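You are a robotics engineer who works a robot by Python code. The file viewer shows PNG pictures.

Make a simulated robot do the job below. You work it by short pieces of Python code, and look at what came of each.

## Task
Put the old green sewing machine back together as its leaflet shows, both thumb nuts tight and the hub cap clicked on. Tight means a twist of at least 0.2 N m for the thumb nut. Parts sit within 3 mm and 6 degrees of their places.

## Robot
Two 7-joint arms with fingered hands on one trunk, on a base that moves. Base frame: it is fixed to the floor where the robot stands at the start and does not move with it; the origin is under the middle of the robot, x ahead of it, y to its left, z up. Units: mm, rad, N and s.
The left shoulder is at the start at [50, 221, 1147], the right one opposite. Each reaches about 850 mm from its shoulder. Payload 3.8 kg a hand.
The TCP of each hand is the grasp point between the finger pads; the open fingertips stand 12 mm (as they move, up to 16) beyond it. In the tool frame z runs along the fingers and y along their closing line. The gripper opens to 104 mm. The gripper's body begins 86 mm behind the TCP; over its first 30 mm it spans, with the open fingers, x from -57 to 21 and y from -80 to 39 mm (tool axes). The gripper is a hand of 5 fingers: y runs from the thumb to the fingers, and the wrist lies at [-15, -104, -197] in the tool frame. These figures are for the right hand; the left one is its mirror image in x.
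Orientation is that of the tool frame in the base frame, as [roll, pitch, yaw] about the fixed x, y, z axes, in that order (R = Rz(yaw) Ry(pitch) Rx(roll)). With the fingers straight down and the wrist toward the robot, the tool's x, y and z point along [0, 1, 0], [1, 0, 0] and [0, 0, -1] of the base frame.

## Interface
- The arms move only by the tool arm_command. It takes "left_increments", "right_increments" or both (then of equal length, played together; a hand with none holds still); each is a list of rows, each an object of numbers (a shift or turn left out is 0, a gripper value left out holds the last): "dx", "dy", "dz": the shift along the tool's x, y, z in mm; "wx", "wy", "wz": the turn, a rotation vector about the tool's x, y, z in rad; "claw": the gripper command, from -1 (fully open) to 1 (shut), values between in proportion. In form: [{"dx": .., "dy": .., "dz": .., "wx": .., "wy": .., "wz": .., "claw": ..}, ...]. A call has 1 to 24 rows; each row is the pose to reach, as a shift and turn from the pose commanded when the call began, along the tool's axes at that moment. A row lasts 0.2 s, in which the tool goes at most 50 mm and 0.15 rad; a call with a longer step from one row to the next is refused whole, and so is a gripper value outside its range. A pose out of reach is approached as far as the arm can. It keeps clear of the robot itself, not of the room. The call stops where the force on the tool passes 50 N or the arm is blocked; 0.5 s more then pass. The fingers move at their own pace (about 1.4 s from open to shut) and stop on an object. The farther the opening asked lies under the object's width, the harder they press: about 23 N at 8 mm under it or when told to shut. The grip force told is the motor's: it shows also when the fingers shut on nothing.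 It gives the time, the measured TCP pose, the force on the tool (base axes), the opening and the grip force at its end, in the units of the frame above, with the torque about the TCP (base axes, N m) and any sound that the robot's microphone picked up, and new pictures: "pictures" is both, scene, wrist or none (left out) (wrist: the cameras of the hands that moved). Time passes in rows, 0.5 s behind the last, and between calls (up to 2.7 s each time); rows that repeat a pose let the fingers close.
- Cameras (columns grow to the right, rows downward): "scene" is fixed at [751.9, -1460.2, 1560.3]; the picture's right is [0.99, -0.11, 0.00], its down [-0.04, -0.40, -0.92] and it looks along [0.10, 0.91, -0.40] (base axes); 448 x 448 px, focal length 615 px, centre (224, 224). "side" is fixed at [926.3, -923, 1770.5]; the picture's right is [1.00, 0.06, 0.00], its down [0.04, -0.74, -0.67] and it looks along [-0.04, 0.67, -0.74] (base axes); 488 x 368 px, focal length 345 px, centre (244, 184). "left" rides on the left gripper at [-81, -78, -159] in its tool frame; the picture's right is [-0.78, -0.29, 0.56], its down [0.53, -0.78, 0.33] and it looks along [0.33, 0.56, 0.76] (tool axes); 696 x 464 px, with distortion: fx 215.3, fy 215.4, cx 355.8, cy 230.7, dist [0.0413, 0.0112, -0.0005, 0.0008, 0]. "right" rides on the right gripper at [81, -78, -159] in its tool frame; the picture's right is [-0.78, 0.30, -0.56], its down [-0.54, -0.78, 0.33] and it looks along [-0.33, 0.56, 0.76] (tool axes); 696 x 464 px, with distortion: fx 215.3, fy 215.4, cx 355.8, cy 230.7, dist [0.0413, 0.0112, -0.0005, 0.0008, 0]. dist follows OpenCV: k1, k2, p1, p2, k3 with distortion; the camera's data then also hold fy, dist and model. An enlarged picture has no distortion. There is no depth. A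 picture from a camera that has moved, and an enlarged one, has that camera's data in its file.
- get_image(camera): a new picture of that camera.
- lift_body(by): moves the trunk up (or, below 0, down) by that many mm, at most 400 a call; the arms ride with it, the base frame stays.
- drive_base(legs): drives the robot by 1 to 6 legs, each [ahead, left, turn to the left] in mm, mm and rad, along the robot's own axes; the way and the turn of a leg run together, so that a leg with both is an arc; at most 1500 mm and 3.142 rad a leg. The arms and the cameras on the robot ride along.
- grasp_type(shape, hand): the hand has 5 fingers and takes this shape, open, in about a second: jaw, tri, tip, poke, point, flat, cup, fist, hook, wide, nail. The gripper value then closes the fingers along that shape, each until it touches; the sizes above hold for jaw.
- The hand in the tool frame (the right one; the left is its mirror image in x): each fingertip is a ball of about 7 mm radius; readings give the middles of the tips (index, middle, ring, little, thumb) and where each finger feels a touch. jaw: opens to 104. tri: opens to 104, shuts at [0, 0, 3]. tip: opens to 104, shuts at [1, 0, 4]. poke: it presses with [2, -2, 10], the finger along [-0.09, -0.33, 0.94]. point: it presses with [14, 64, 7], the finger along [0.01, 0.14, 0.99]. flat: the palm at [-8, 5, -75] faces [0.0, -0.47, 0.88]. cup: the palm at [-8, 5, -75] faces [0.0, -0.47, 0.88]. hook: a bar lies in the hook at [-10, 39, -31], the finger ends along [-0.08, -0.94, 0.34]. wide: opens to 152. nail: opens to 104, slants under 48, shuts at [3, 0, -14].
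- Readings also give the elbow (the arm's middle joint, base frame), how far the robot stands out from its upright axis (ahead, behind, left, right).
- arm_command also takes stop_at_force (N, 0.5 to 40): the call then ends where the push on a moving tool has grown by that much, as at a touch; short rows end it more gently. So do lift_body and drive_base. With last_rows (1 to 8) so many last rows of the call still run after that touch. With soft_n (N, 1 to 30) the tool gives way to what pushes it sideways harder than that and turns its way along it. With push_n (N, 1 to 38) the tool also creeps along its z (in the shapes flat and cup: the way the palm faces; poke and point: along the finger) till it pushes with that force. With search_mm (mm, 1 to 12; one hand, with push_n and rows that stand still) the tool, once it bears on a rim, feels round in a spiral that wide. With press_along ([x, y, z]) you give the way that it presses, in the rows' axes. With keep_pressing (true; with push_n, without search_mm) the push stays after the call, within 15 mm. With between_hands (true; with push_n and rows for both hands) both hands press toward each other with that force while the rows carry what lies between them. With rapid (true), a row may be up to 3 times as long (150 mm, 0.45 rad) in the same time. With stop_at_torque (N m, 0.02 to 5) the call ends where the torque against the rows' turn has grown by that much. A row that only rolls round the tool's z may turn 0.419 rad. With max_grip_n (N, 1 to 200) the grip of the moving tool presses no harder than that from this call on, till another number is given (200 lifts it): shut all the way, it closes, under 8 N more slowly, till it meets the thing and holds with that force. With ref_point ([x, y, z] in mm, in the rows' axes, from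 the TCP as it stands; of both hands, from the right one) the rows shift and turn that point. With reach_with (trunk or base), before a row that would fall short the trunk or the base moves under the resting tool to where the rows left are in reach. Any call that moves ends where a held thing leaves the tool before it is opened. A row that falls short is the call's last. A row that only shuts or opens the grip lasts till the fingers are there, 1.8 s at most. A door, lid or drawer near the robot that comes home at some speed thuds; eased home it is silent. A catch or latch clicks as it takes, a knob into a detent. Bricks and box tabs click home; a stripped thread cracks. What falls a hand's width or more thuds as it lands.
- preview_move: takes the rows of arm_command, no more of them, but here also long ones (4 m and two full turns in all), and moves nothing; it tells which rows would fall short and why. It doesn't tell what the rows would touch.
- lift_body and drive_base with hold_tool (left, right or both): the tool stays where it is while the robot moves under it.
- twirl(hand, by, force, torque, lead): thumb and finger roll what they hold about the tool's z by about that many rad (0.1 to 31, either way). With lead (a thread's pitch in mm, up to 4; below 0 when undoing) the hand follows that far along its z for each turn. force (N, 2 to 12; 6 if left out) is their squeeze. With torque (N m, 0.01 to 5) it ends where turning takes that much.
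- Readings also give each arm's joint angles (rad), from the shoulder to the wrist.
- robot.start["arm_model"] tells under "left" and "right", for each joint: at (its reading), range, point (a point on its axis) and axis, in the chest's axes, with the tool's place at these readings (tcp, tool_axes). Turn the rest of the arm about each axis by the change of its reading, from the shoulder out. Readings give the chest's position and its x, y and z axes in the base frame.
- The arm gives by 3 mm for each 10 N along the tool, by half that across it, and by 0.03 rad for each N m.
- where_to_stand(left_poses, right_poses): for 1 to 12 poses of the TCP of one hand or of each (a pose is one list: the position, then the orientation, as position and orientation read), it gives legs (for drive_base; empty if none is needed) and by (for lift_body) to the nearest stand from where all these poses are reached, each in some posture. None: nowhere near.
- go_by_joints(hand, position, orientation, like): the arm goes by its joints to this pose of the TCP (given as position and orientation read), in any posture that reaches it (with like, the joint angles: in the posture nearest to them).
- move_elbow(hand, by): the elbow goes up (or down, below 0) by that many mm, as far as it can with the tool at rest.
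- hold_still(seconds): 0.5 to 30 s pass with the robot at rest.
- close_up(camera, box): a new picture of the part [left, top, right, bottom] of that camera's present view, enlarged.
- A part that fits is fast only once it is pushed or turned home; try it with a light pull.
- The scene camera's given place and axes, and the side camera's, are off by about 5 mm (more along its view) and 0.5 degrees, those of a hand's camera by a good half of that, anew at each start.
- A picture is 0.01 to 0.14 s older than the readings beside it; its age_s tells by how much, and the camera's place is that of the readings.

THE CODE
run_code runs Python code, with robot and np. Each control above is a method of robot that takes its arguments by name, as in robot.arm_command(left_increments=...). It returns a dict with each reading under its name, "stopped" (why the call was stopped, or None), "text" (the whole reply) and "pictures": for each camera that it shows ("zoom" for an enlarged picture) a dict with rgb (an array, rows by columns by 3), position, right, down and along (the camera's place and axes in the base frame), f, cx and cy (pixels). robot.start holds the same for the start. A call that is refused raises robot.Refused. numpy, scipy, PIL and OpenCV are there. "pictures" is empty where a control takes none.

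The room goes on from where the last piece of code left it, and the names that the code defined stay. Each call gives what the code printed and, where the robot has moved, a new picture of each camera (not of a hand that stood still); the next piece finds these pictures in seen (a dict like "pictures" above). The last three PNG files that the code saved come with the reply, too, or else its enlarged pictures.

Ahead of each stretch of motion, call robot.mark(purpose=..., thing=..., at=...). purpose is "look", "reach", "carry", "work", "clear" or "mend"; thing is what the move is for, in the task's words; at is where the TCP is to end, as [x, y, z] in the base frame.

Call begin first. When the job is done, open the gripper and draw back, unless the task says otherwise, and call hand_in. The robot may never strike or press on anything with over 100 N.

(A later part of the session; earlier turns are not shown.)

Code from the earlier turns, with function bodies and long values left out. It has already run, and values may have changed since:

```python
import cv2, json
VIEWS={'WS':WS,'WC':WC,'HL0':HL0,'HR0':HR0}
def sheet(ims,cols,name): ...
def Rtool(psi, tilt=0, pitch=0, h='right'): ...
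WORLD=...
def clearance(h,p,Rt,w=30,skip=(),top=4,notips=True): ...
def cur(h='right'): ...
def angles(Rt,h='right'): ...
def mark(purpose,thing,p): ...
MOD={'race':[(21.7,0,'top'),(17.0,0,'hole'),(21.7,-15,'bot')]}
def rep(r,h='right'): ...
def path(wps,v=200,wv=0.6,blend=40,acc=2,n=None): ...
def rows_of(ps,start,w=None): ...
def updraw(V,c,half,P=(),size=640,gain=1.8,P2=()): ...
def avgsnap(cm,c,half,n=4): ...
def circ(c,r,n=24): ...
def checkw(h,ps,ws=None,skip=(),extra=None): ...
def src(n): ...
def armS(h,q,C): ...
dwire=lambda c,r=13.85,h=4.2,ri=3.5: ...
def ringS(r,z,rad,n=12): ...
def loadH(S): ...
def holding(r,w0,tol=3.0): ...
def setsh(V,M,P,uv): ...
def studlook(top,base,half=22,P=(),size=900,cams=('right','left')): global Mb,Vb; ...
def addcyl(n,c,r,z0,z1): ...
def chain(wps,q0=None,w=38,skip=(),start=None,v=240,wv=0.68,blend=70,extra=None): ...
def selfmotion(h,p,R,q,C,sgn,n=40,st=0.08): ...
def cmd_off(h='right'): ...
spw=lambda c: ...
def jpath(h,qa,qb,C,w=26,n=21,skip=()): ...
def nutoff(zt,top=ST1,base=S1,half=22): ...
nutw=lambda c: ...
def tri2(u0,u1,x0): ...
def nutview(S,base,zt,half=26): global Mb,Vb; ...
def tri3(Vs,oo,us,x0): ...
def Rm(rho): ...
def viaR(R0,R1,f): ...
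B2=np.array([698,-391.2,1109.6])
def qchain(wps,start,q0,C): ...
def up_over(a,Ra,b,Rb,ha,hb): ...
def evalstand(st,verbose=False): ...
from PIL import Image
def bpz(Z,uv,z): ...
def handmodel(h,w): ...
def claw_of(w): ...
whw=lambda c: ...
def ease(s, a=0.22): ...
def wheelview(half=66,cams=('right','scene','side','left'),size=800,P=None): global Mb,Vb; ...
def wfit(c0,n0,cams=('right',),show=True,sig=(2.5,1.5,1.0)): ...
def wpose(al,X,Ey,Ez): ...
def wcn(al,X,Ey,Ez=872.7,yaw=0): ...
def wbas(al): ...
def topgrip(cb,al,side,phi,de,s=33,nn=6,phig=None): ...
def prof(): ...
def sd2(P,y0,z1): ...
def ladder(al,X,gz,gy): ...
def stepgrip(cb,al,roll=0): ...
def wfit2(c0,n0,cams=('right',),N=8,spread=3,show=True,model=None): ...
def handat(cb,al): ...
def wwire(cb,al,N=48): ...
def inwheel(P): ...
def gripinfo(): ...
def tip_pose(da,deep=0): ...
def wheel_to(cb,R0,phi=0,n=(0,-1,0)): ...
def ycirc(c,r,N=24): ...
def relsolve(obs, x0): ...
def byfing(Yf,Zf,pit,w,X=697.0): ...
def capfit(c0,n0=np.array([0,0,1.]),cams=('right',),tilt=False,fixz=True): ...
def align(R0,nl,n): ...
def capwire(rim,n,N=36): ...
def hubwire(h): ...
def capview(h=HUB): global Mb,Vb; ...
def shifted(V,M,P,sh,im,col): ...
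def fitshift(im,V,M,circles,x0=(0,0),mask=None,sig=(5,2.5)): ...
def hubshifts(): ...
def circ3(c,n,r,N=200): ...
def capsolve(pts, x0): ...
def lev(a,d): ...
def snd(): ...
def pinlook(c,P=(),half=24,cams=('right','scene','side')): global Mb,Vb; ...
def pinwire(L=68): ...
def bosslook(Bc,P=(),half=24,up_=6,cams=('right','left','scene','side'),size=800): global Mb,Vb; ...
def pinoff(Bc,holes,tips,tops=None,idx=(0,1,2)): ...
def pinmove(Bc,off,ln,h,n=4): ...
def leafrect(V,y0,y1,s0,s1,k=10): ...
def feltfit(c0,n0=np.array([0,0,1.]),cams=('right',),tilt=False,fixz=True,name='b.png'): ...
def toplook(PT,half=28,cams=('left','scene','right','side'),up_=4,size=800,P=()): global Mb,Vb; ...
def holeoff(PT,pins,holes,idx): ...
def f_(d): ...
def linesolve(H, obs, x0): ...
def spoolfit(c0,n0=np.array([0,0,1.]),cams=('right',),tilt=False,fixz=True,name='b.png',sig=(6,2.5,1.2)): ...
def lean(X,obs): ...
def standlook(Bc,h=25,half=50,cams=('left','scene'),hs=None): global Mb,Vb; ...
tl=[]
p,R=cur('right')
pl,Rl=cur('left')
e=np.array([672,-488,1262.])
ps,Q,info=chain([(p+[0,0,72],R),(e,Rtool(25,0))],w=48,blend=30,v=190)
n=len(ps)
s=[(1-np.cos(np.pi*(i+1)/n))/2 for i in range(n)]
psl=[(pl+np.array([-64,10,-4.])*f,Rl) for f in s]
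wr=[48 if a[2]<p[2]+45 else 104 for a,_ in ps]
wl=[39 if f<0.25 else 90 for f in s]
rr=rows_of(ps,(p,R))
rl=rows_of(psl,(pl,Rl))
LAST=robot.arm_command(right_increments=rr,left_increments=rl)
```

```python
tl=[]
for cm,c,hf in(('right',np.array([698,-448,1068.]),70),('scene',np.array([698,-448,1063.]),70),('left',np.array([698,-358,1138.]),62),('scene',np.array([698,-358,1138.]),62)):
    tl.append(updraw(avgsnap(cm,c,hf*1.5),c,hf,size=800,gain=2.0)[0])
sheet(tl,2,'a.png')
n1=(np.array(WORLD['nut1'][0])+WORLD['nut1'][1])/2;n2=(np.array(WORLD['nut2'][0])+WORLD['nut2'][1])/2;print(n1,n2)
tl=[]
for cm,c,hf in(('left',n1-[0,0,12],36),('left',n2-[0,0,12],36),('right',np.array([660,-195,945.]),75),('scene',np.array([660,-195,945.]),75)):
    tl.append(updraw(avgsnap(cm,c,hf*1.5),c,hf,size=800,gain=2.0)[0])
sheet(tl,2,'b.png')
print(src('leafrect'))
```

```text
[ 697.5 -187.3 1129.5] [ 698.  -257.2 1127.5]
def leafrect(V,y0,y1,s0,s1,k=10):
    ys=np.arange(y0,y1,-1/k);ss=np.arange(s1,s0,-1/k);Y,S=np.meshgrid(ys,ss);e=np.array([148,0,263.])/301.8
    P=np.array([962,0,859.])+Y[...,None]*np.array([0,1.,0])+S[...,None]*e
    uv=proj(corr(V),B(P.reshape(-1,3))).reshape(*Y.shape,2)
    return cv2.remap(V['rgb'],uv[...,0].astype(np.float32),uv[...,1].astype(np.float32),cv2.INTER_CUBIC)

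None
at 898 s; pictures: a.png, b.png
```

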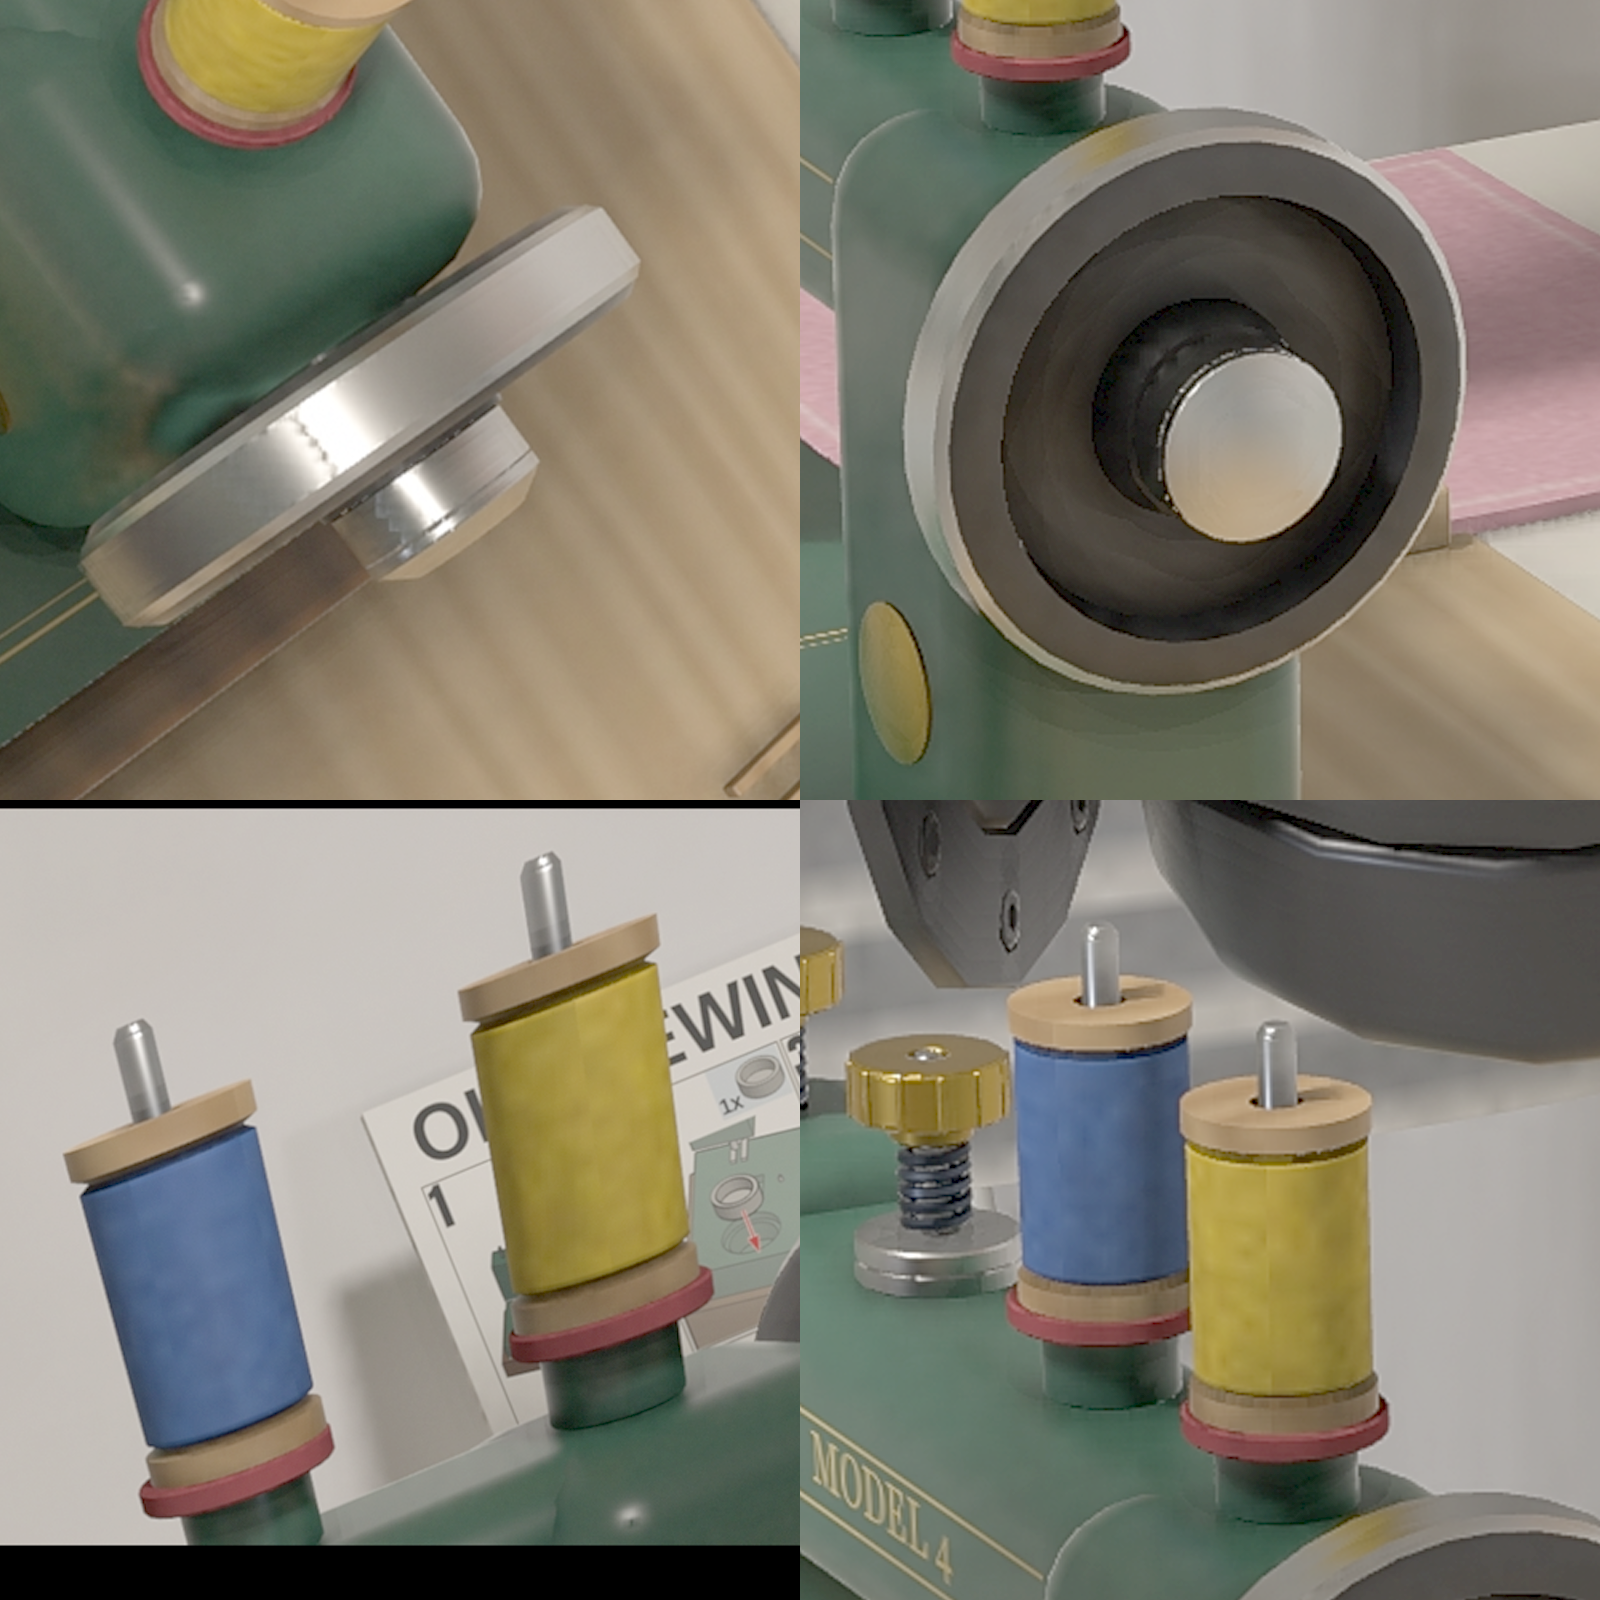

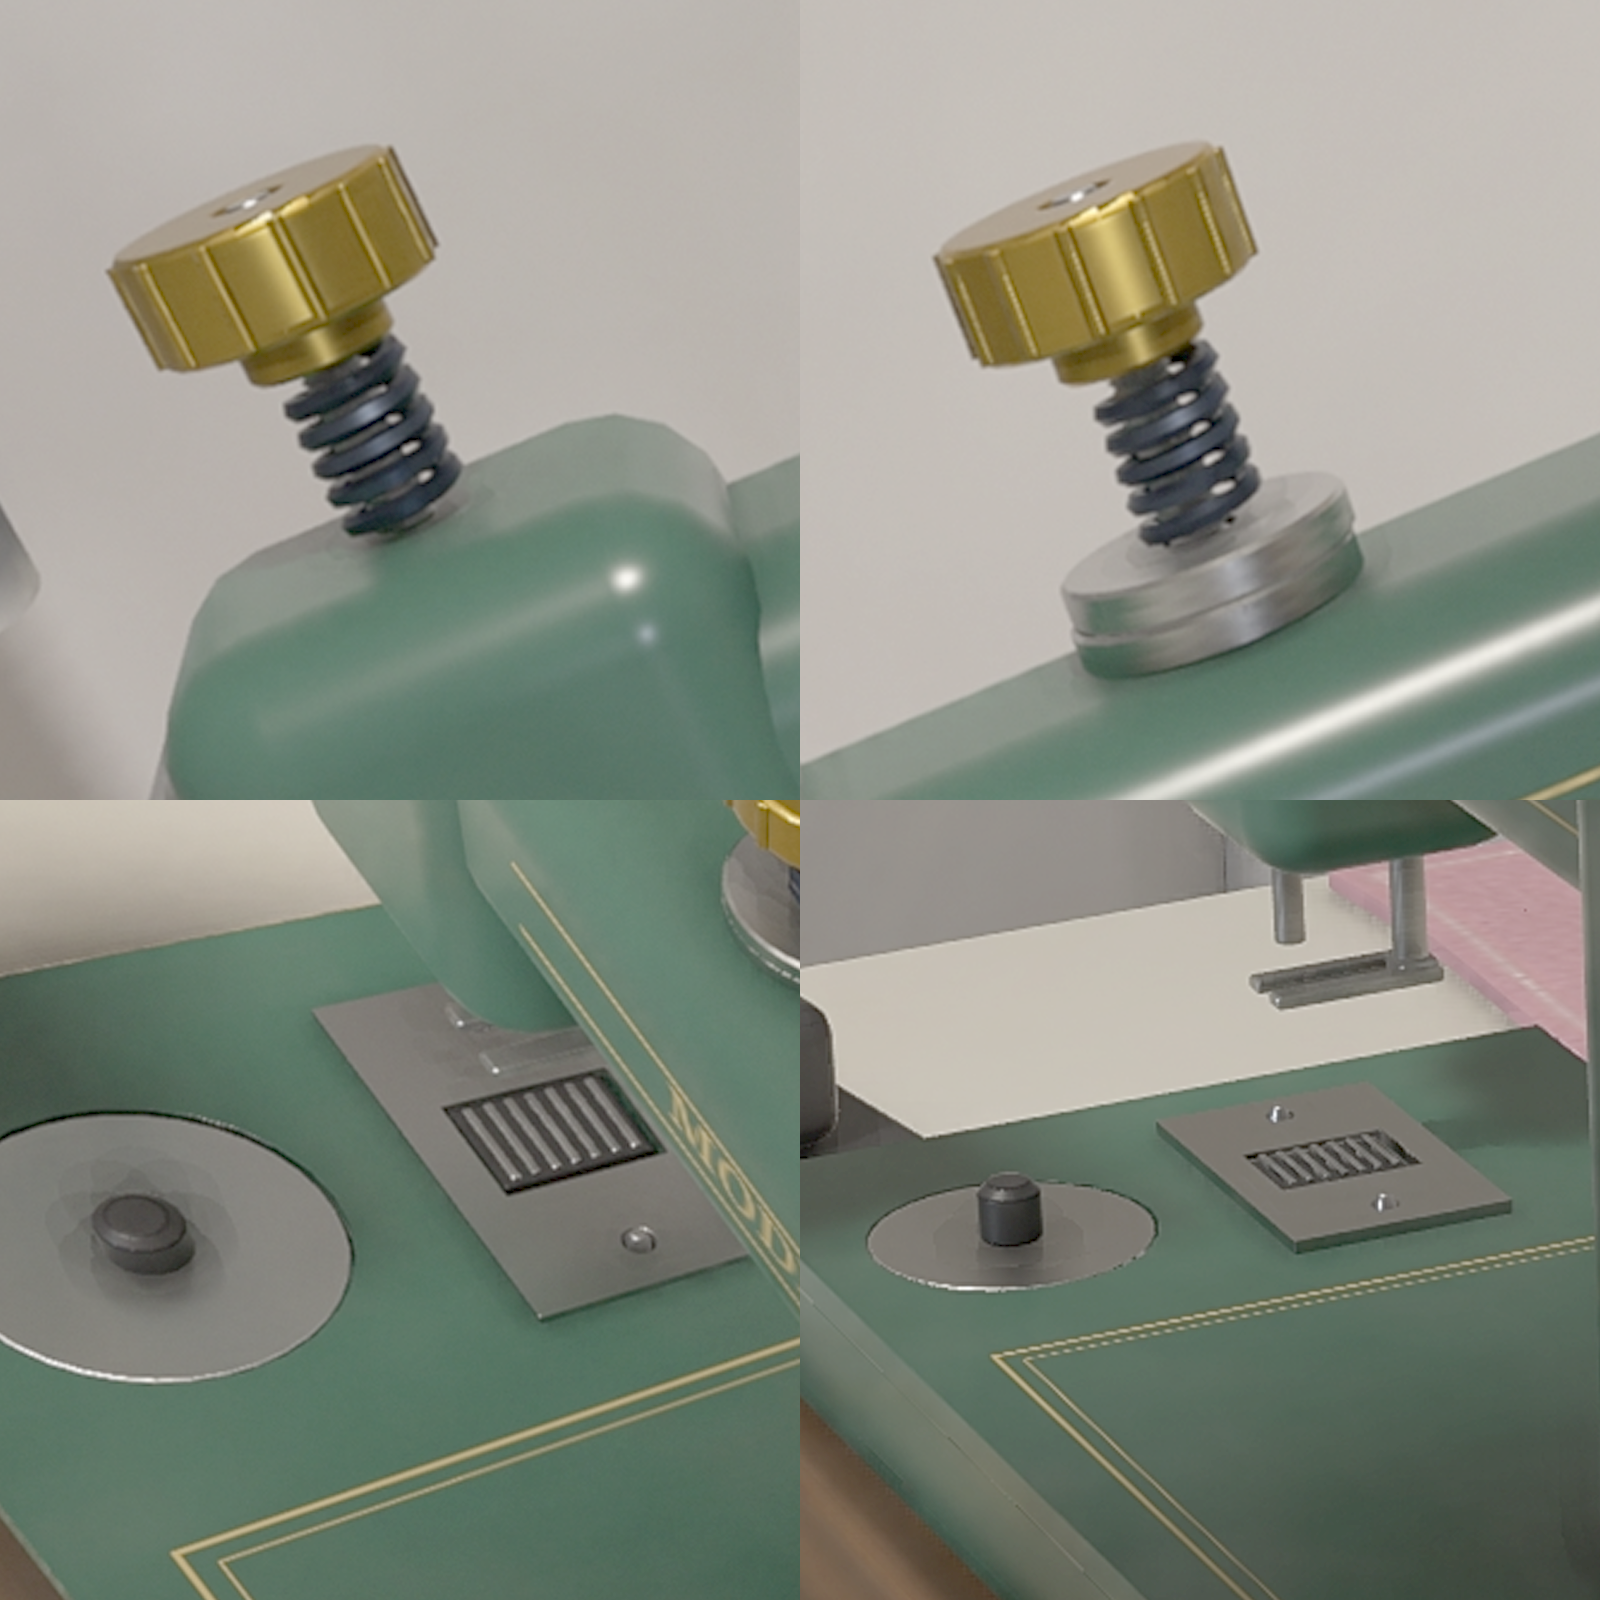

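```python
print(WORLD['wheel'],WORLD['hub'],WORLD['pillar'],MOD['wheel'],MOD['wheel2'])
V1=robot.close_up(camera='scene',box=[300,215,410,325])['pictures']['zoom']['rgb']
V2=robot.close_up(camera='left',box=[480,85,566,155])['pictures']['zoom']['rgb']
a=cv2.resize(V1,(900,900),interpolation=cv2.INTER_CUBIC);b=cv2.resize(V2,(900,int(900*V2.shape[0]/V2.shape[1])),interpolation=cv2.INTER_CUBIC)
b=np.pad(b,((0,900-b.shape[0]),(0,0),(0,0)))
Image.fromarray(np.clip(np.concatenate([a,b],1)*1.3,0,255).astype(np.uint8)).save('a.png')
try:
    wfit2(np.array([697.5,-459,1062.5]),np.array([0,-1.,0]),cams=('scene','side'),N=3,spread=1.5,model=MOD['wheel2'])
except Exception as e: print(e)
```

```text
([645, -459.5, 1010], [750, -438, 1115], 4) ([679.5, -478, 1044.5], [715.5, -455, 1080.5], 4) ([665, -436, 930], [731, -359, 1097.7], 1) [(7.5, 0, 'hole'), (12, 0, 'top'), (41, -12.1, 'hole'), (50.1, -12.1, 'hole'), (52.25, -15, 'top')] [(41, -12.1, 'hole'), (50.1, -12.1, 'hole'), (52.25, -15, 'top')]
1677.92 [ 695.9 -451.5 1059.1] [-0.208 -0.976  0.059] alpha 86.6 tool [ 23.6  36.9 201.1] [-45.6 -34.5]
1677.91 [ 695.9 -451.5 1059.1] [-0.208 -0.976  0.058] alpha 86.6 tool [ 23.6  36.9 201.1] [-45.6 -34.5]
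1604.85 [ 693.2 -461.7 1066.5] [-0.114 -0.983  0.142] alpha 81.8 tool [ 15.5  30.  193.7] [-48.2 -29.8]
at 901 s; pictures: a.png, b.png
```

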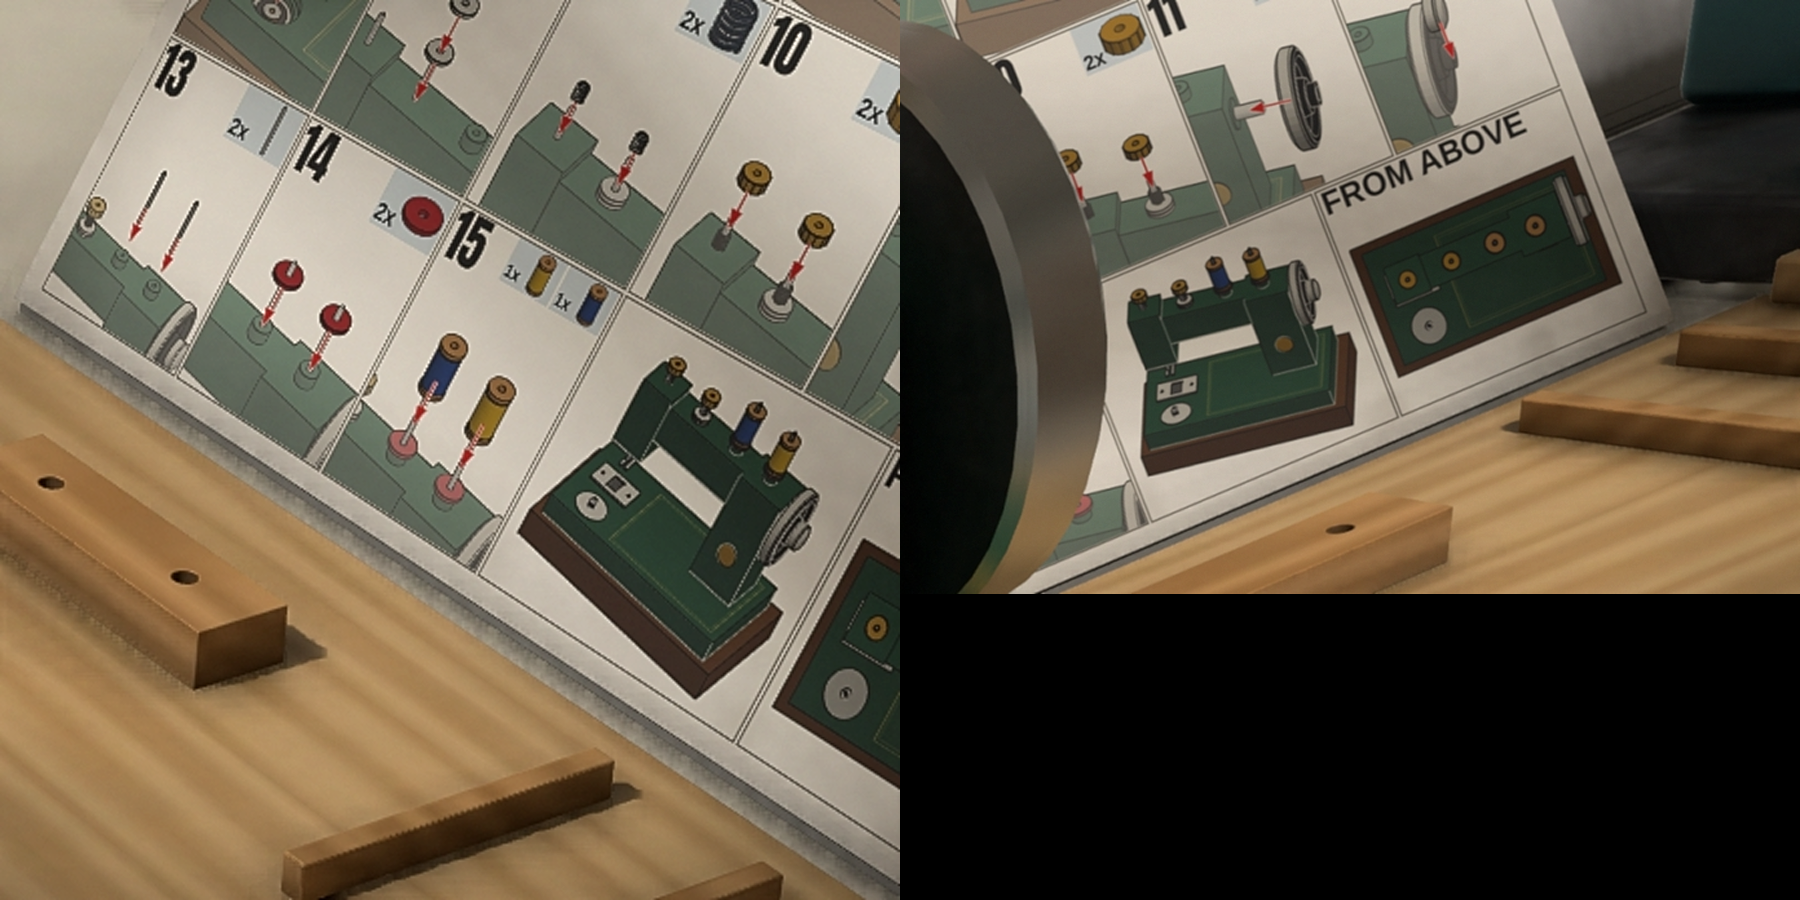

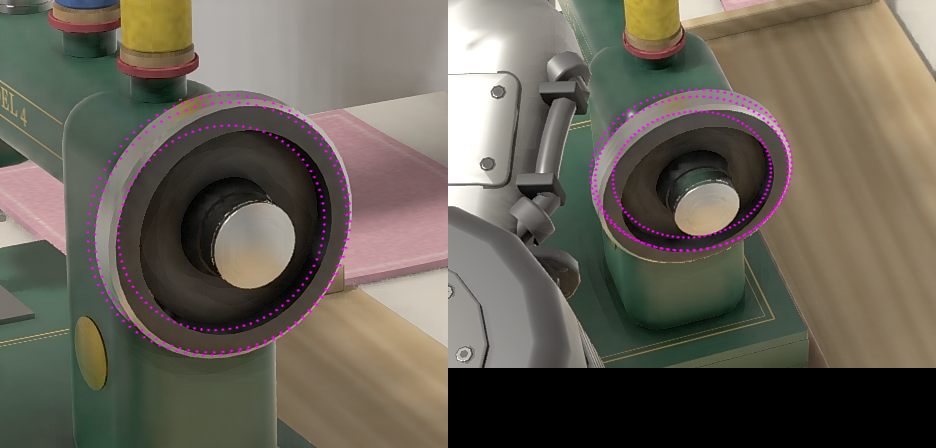

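```python
c,n=wfit2(np.array([697.5,-471.3,1062.5]),np.array([0,-1.,0]),cams=('scene','side'),N=4,spread=1.0,model=MOD['wheel2'])
cc=np.array([698,-448,1068.]);V=avgsnap('right',cc,100)
th=np.linspace(0,2*np.pi,60,endpoint=False)
def ring(y,r): return np.c_[697.5+r*np.cos(th),np.full(60,y),1062.5+r*np.sin(th)]
im=updraw(V,cc,66,P=np.r_[ring(-456.5,52.25),ring(-441,52.25)],P2=np.r_[ring(-476,17),circ(B2+[0,0,3.6],15.8,30)[0]],size=1000,gain=2.0)[0]
Image.fromarray(np.array(im)).save('a.png')
```

```text
2479.06 [ 696.8 -466.6 1062.1] [ 0.017 -1.    -0.006] alpha 90.3 tool [  9.6  31.3 198.1] [-52.3 -23.4]
2479.06 [ 696.8 -466.6 1062.1] [ 0.017 -1.    -0.006] alpha 90.3 tool [  9.6  31.3 198.1] [-52.3 -23.4]
2479.06 [ 696.8 -466.6 1062.1] [ 0.017 -1.    -0.006] alpha 90.3 tool [  9.6  31.3 198.1] [-52.3 -23.4]
at 905 s; pictures: b.png, a.png
```

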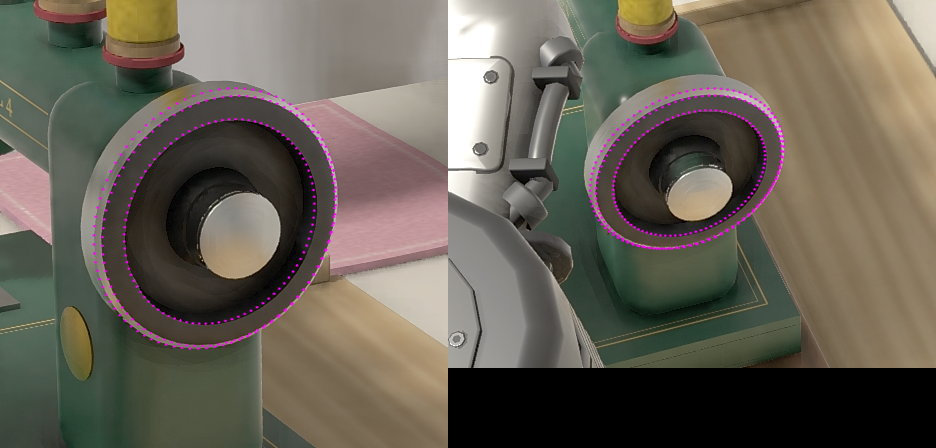

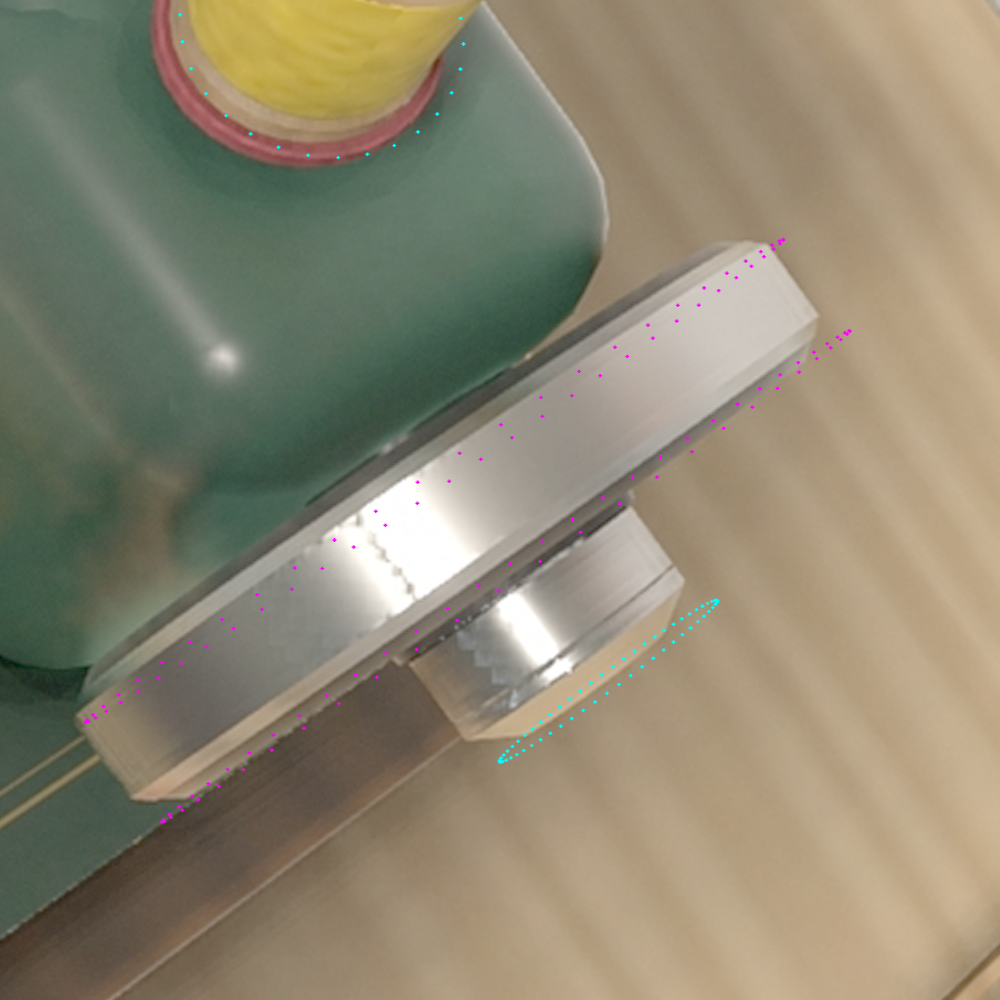

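Request:
hand_in()

```text
Handed in.
```

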